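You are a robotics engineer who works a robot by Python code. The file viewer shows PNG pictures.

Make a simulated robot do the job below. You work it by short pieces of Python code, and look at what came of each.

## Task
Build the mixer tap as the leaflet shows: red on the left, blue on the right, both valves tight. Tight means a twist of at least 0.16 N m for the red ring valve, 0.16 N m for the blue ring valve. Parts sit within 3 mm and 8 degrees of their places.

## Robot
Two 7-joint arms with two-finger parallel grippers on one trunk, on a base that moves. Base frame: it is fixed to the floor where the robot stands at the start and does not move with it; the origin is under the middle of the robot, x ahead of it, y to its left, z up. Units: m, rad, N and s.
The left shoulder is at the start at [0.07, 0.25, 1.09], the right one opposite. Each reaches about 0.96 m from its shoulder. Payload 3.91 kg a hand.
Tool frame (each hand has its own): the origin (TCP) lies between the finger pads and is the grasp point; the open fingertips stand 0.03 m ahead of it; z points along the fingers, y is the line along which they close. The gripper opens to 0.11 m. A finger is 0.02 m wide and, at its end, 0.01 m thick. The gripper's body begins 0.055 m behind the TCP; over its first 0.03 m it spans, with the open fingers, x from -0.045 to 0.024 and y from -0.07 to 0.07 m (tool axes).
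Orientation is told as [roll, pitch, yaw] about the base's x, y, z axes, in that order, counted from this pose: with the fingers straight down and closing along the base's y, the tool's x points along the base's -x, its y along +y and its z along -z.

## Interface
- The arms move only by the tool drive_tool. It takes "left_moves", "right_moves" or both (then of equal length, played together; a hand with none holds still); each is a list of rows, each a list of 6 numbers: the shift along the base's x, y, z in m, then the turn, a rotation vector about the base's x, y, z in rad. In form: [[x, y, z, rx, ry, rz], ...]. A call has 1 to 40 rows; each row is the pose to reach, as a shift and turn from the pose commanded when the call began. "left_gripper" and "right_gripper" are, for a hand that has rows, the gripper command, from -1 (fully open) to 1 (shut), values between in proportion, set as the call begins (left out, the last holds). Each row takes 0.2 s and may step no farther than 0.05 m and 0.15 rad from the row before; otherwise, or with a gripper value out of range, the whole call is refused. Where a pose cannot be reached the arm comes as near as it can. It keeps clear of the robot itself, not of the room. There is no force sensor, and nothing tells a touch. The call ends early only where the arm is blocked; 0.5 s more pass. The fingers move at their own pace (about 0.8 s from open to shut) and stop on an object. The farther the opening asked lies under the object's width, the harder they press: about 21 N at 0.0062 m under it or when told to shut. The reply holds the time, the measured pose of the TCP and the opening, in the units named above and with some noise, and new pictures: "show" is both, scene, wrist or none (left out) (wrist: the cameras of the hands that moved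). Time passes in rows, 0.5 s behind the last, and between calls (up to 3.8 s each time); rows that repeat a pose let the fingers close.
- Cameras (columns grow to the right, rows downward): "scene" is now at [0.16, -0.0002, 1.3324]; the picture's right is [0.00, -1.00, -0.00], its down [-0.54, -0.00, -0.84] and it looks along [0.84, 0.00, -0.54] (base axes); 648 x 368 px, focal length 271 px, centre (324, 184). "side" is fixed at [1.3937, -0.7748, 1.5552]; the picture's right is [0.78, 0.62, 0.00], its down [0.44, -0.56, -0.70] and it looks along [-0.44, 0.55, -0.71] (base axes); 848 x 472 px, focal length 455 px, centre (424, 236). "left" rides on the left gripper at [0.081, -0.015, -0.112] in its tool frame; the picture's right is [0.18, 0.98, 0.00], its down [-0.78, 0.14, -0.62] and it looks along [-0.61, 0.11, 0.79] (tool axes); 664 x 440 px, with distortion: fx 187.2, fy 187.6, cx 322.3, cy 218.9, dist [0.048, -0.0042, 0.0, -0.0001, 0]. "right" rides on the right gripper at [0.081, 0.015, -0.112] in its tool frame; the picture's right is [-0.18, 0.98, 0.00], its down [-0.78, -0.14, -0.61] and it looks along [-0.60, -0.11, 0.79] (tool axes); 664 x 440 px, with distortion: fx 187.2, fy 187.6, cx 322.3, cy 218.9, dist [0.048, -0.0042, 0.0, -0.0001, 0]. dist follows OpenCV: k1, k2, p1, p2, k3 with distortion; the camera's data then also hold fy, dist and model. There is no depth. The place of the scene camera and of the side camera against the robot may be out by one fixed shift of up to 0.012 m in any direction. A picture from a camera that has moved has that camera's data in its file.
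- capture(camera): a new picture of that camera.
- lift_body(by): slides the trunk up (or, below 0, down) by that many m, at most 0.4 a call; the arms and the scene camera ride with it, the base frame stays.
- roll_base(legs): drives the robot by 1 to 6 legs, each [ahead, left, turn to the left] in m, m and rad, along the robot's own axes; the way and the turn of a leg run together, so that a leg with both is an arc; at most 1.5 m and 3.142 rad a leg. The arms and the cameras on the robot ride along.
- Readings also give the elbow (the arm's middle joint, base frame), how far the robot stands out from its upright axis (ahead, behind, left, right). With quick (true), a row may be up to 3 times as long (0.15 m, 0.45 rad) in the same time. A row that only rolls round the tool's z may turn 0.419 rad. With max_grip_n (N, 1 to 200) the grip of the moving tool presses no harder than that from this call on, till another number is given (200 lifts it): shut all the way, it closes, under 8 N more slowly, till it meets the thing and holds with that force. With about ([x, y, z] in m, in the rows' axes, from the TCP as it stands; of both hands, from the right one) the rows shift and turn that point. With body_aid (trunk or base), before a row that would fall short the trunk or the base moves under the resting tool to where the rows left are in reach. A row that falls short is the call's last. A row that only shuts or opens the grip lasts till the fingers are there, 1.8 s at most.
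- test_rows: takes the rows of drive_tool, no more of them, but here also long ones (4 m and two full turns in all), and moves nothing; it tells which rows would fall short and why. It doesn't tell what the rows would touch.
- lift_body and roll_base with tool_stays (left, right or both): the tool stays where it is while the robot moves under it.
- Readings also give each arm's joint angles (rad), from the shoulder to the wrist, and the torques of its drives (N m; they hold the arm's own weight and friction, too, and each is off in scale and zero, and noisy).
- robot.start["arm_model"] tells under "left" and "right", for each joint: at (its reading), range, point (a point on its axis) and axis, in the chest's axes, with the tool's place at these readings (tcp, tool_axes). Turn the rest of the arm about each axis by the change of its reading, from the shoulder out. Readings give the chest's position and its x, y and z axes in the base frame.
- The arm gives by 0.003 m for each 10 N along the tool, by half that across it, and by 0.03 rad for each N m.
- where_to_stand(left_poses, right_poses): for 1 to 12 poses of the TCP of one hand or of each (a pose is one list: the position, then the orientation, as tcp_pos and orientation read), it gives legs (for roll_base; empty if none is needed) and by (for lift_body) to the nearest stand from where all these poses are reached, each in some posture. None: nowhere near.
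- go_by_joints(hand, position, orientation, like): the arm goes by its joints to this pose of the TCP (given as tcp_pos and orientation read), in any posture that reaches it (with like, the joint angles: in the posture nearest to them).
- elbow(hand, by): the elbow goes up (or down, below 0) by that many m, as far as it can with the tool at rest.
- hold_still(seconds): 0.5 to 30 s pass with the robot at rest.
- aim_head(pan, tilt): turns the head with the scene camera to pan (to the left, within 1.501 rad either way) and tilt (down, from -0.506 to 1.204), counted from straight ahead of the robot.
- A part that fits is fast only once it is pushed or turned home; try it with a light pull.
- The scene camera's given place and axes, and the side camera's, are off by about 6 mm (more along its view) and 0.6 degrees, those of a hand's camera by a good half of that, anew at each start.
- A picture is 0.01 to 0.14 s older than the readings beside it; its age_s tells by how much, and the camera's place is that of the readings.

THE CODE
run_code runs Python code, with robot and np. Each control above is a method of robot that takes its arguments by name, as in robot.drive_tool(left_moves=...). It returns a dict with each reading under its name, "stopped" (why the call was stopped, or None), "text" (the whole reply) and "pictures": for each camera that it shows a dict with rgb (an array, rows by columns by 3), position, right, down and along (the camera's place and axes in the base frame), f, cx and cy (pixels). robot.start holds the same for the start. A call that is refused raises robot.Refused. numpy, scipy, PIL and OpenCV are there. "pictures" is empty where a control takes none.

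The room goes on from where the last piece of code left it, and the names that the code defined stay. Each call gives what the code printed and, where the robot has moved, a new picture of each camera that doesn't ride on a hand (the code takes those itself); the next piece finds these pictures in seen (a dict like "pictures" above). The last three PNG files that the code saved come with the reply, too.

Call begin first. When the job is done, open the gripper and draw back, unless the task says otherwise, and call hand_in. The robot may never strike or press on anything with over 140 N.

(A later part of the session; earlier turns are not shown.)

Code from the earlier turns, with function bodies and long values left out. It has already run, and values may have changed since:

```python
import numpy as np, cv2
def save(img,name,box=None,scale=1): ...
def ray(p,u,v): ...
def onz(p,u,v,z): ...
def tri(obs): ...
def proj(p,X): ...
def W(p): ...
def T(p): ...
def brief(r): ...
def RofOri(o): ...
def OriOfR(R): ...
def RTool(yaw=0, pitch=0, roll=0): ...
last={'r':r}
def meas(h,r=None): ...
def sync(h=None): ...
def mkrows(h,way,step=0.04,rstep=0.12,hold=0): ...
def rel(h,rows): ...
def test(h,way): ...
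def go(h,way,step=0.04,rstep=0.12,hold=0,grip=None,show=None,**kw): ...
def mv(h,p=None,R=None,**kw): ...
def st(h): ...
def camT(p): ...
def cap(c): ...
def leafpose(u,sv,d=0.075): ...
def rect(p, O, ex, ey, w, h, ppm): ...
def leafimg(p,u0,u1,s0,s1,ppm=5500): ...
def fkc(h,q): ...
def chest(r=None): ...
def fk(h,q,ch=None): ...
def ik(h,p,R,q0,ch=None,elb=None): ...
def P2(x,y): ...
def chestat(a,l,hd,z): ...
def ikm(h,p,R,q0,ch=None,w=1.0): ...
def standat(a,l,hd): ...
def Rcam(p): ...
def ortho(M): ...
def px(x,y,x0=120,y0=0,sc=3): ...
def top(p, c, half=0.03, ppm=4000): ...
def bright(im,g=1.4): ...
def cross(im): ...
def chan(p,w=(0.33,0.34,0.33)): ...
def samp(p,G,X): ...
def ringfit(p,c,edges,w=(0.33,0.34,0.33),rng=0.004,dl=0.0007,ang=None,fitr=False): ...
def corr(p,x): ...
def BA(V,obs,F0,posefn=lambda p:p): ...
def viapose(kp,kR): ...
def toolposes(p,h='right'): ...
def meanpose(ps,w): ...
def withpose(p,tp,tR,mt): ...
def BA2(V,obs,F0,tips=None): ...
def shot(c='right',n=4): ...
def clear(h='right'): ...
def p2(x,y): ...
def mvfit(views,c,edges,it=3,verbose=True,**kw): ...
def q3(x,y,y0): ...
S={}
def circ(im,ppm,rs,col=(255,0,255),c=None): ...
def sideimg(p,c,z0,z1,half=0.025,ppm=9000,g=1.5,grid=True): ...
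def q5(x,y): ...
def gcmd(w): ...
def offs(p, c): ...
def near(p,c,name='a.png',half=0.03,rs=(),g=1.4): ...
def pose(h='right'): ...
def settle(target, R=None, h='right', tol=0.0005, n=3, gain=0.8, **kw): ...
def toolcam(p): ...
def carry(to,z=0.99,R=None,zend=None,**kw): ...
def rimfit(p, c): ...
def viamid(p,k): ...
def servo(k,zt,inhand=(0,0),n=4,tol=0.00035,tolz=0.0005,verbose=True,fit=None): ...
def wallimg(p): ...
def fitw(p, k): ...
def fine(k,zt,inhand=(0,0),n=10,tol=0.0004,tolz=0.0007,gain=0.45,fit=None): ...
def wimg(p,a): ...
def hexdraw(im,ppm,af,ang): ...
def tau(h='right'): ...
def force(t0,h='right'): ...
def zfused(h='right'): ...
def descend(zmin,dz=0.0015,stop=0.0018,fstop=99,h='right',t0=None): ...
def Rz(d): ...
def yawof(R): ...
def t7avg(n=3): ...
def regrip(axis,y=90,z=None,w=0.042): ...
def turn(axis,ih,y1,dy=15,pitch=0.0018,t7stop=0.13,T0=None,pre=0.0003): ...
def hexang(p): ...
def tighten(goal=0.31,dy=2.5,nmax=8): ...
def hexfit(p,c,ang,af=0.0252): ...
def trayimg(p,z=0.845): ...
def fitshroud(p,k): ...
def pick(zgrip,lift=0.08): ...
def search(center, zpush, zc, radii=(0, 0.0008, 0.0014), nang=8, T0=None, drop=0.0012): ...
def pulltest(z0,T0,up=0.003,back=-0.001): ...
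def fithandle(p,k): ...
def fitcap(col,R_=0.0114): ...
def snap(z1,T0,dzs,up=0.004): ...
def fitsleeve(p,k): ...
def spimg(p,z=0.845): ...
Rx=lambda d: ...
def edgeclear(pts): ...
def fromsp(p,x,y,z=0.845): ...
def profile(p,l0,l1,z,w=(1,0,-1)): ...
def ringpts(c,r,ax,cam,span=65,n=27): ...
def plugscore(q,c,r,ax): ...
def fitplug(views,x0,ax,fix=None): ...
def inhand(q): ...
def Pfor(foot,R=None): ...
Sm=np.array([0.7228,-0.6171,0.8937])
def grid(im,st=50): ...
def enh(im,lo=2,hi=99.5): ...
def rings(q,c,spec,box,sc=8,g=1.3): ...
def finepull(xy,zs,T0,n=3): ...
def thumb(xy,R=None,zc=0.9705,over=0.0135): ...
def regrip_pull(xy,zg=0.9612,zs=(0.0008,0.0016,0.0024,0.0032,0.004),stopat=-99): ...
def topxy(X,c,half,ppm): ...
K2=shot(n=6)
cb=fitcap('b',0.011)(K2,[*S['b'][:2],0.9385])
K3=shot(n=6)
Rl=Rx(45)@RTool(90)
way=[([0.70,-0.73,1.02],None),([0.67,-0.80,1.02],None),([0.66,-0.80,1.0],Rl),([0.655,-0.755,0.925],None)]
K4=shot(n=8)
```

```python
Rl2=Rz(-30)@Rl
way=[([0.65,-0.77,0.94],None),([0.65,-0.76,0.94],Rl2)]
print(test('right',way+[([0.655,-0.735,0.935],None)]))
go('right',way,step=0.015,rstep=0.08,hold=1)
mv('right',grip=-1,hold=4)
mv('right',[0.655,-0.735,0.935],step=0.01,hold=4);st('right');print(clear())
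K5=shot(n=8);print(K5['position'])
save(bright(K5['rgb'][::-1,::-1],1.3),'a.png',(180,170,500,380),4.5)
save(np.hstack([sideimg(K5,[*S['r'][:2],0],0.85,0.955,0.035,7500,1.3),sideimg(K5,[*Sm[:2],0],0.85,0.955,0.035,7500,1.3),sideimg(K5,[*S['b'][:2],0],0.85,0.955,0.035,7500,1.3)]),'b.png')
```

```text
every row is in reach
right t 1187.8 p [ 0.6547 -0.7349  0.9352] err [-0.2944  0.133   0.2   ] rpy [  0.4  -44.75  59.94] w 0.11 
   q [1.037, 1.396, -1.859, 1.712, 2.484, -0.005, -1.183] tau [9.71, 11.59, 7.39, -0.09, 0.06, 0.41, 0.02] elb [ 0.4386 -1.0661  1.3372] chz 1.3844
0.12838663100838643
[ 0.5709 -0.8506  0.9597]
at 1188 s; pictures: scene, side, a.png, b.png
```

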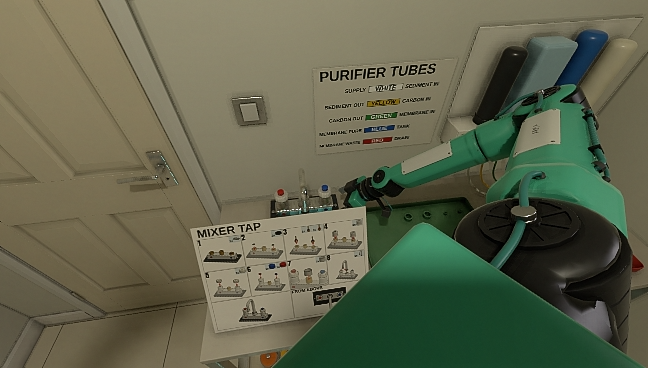

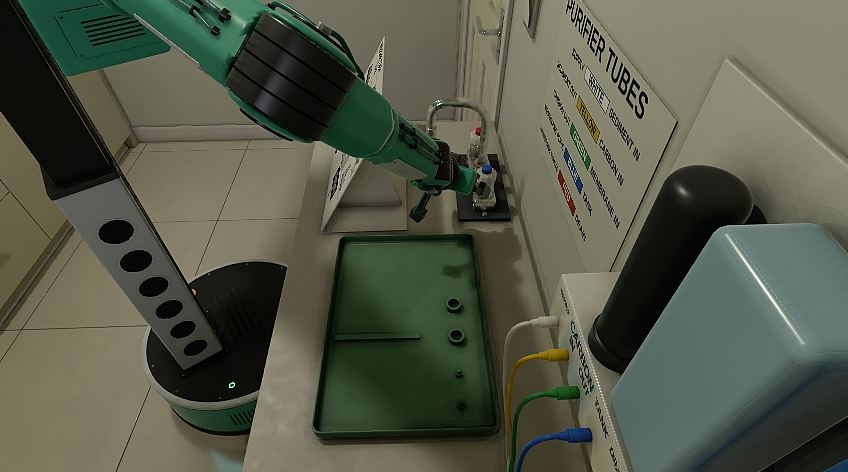

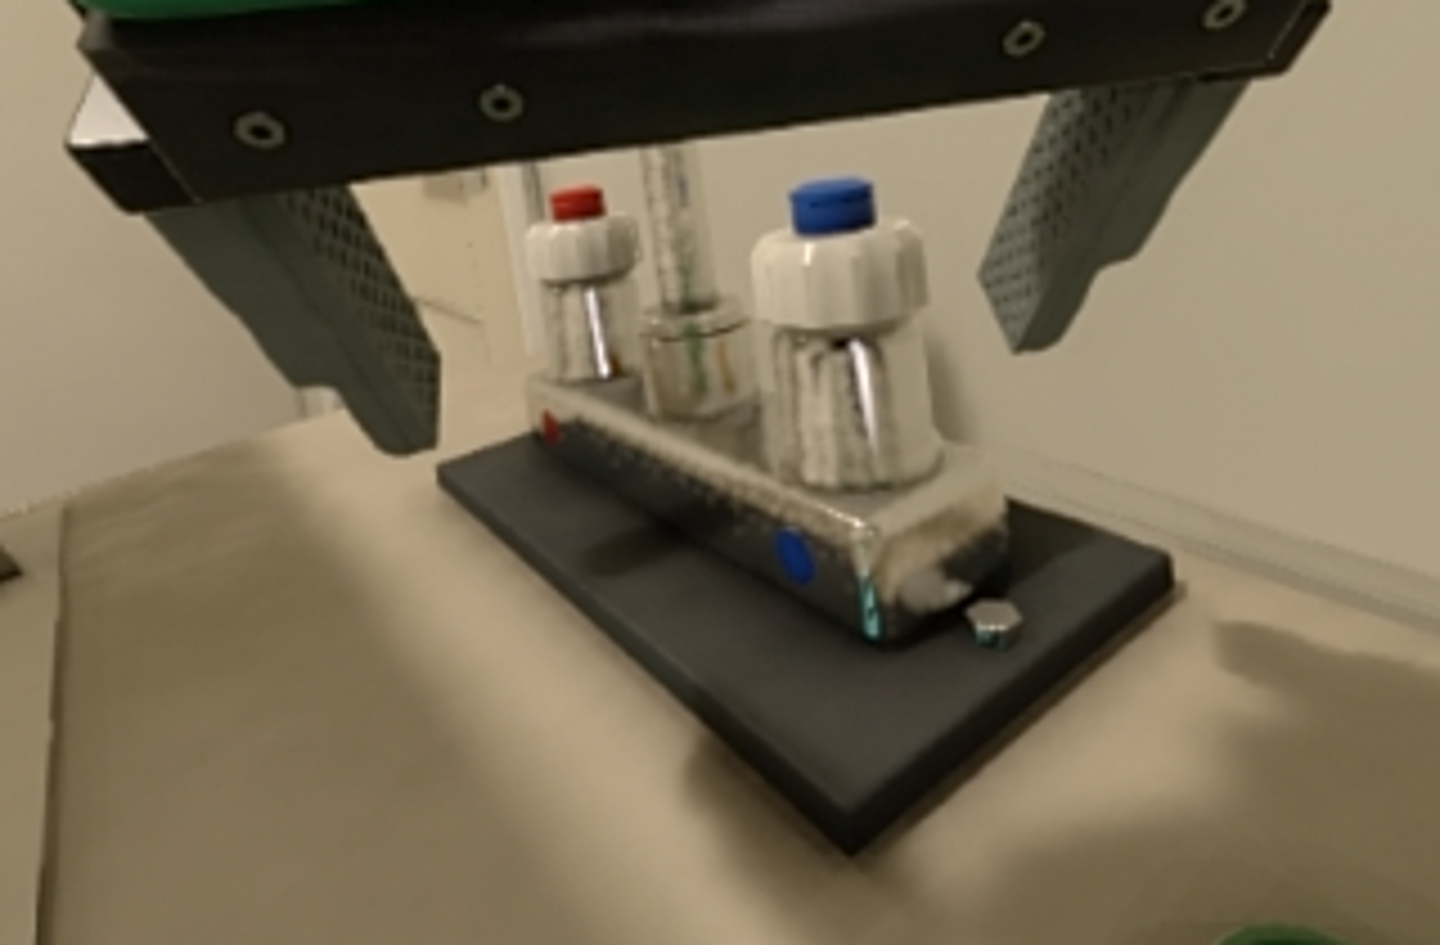

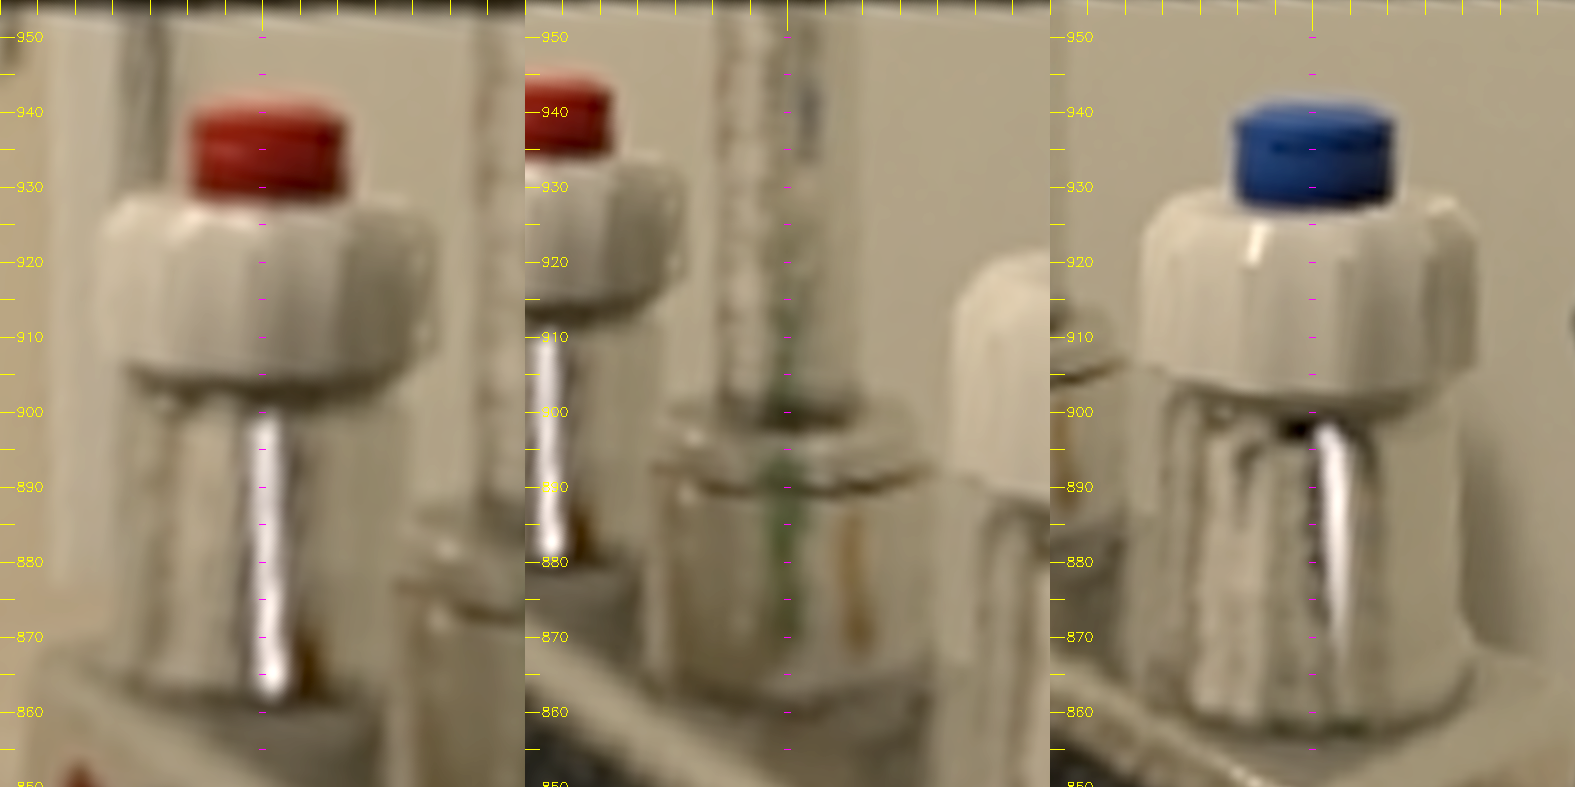

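```python
way=[([0.645,-0.78,0.95],None),([0.645,-0.82,0.98],Rl),([0.62,-0.90,1.04],RTool(90)),([0.52,-1.02,1.06],RTool(90))]
print(test('right',way))
for w in way:
    r=go('right',[w],step=0.02,rstep=0.08);print(round(clear(),3))
    if r['stopped']:break
r=robot.hold_still(seconds=3);last['r']=r;st('right');st('left')
s=shot('side',n=4);sc_=shot('scene',n=4)
save(bright(s['rgb'],1.3),'a.png',(380,0,580,240),5);save(bright(sc_['rgb'],1.3),'b.png',(190,70,400,240),6)
```

```text
every row is in reach
0.157
0.244
0.232
0.308
right t 1198.3 p [ 0.5203 -1.0202  1.0589] err [ 0.2683 -0.2277 -1.1   ] rpy [ 0.06  0.   89.85] w 0.11 
   q [0.571, 2.035, -1.393, 2.0, 1.682, -0.733, -1.009] tau [0.05, 19.76, 6.14, -2.51, 0.02, 0.13, 0.02] elb [ 0.2983 -1.1356  1.5235] chz 1.3857
left t 1198.3 p [ 0.2119 -0.1775  1.4109] err [ 0.2392 -0.3358 -0.8   ] rpy [ 0.17  0.06 34.96] w 0.1101 
   q [1.962, 0.883, -1.428, 2.018, -1.143, 1.852, -1.922] tau [17.62, -2.22, 7.27, -4.19, 0.22, 0.0, 0.15] elb [-0.0918  0.0095  1.4929] chz 1.3857
at 1198 s; pictures: scene, side, a.png, b.png
```

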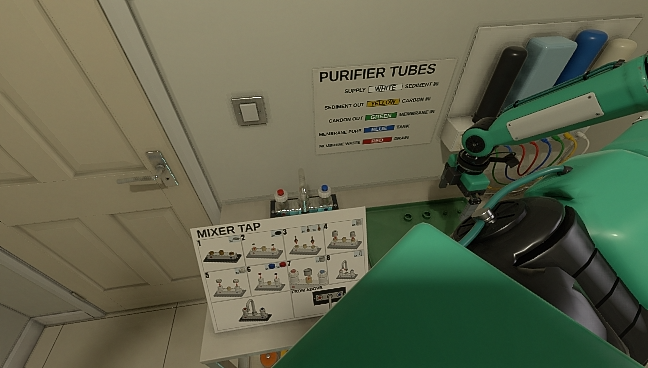

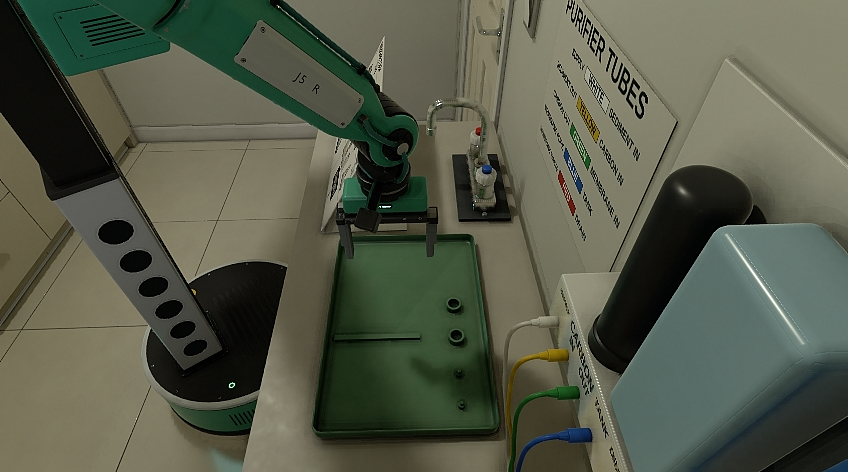

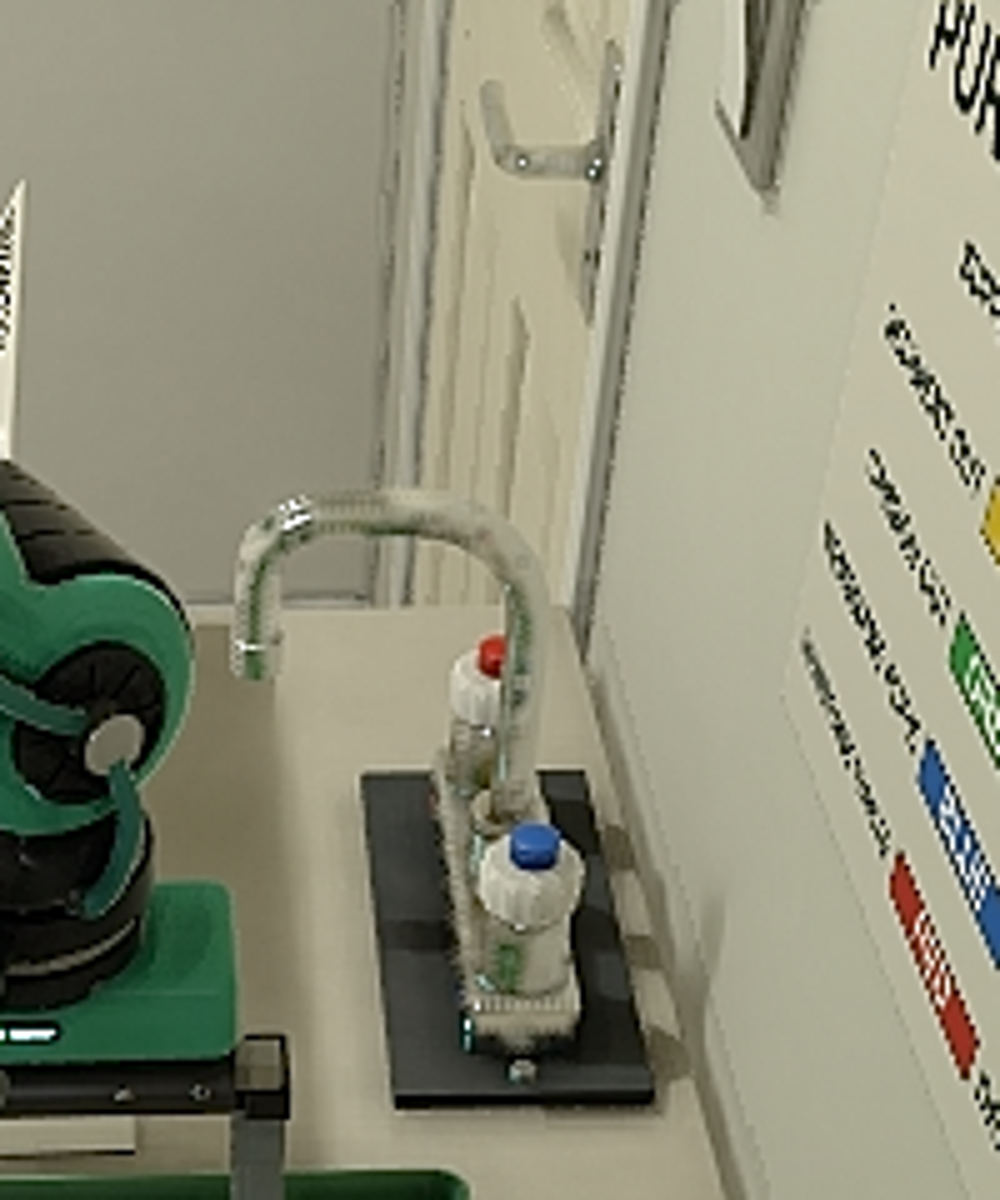

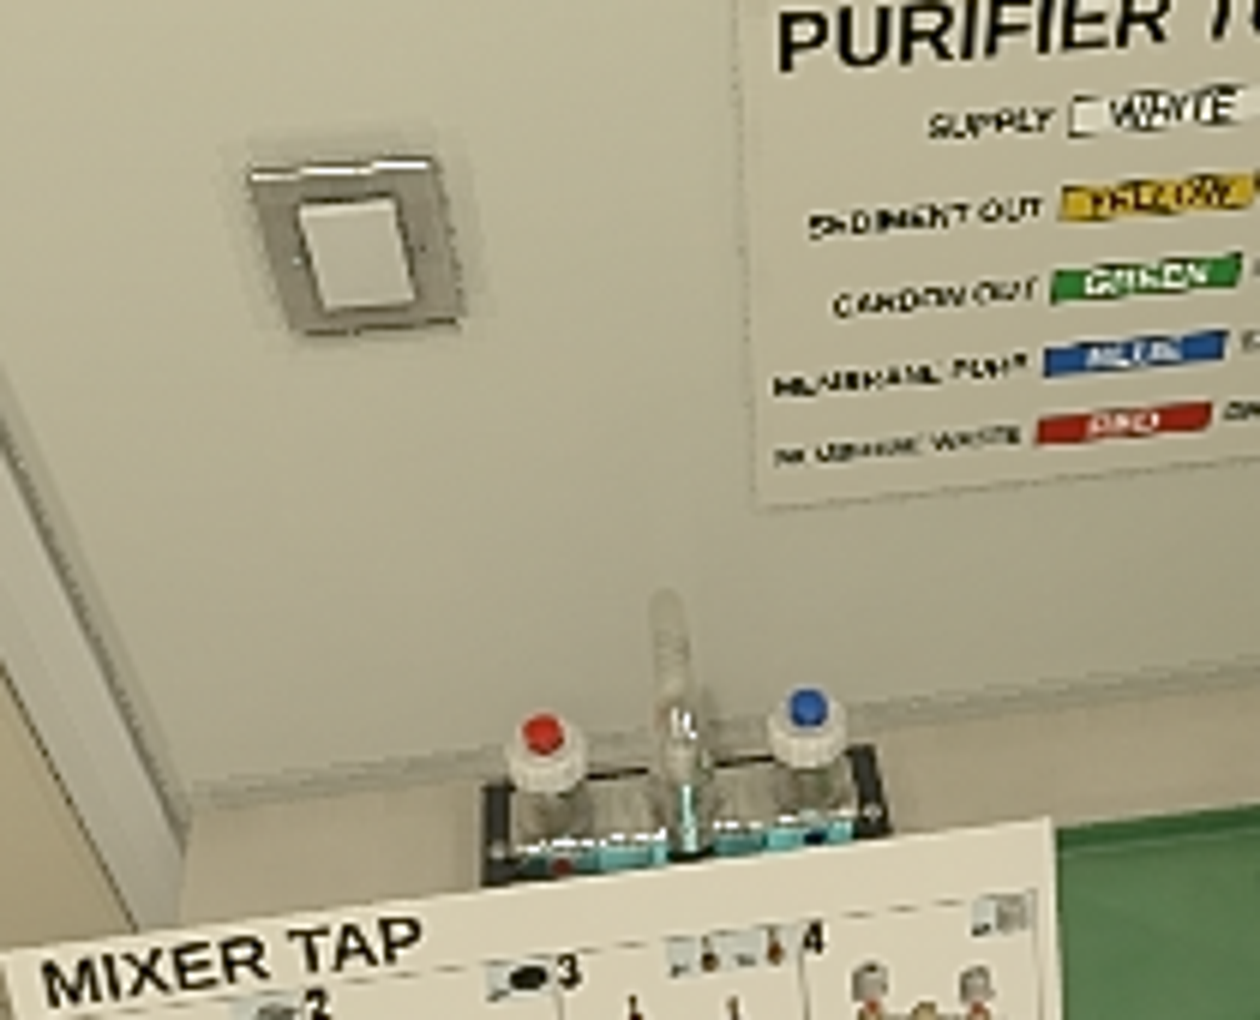

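Request:
hand_in()

```text
Handed in.
```

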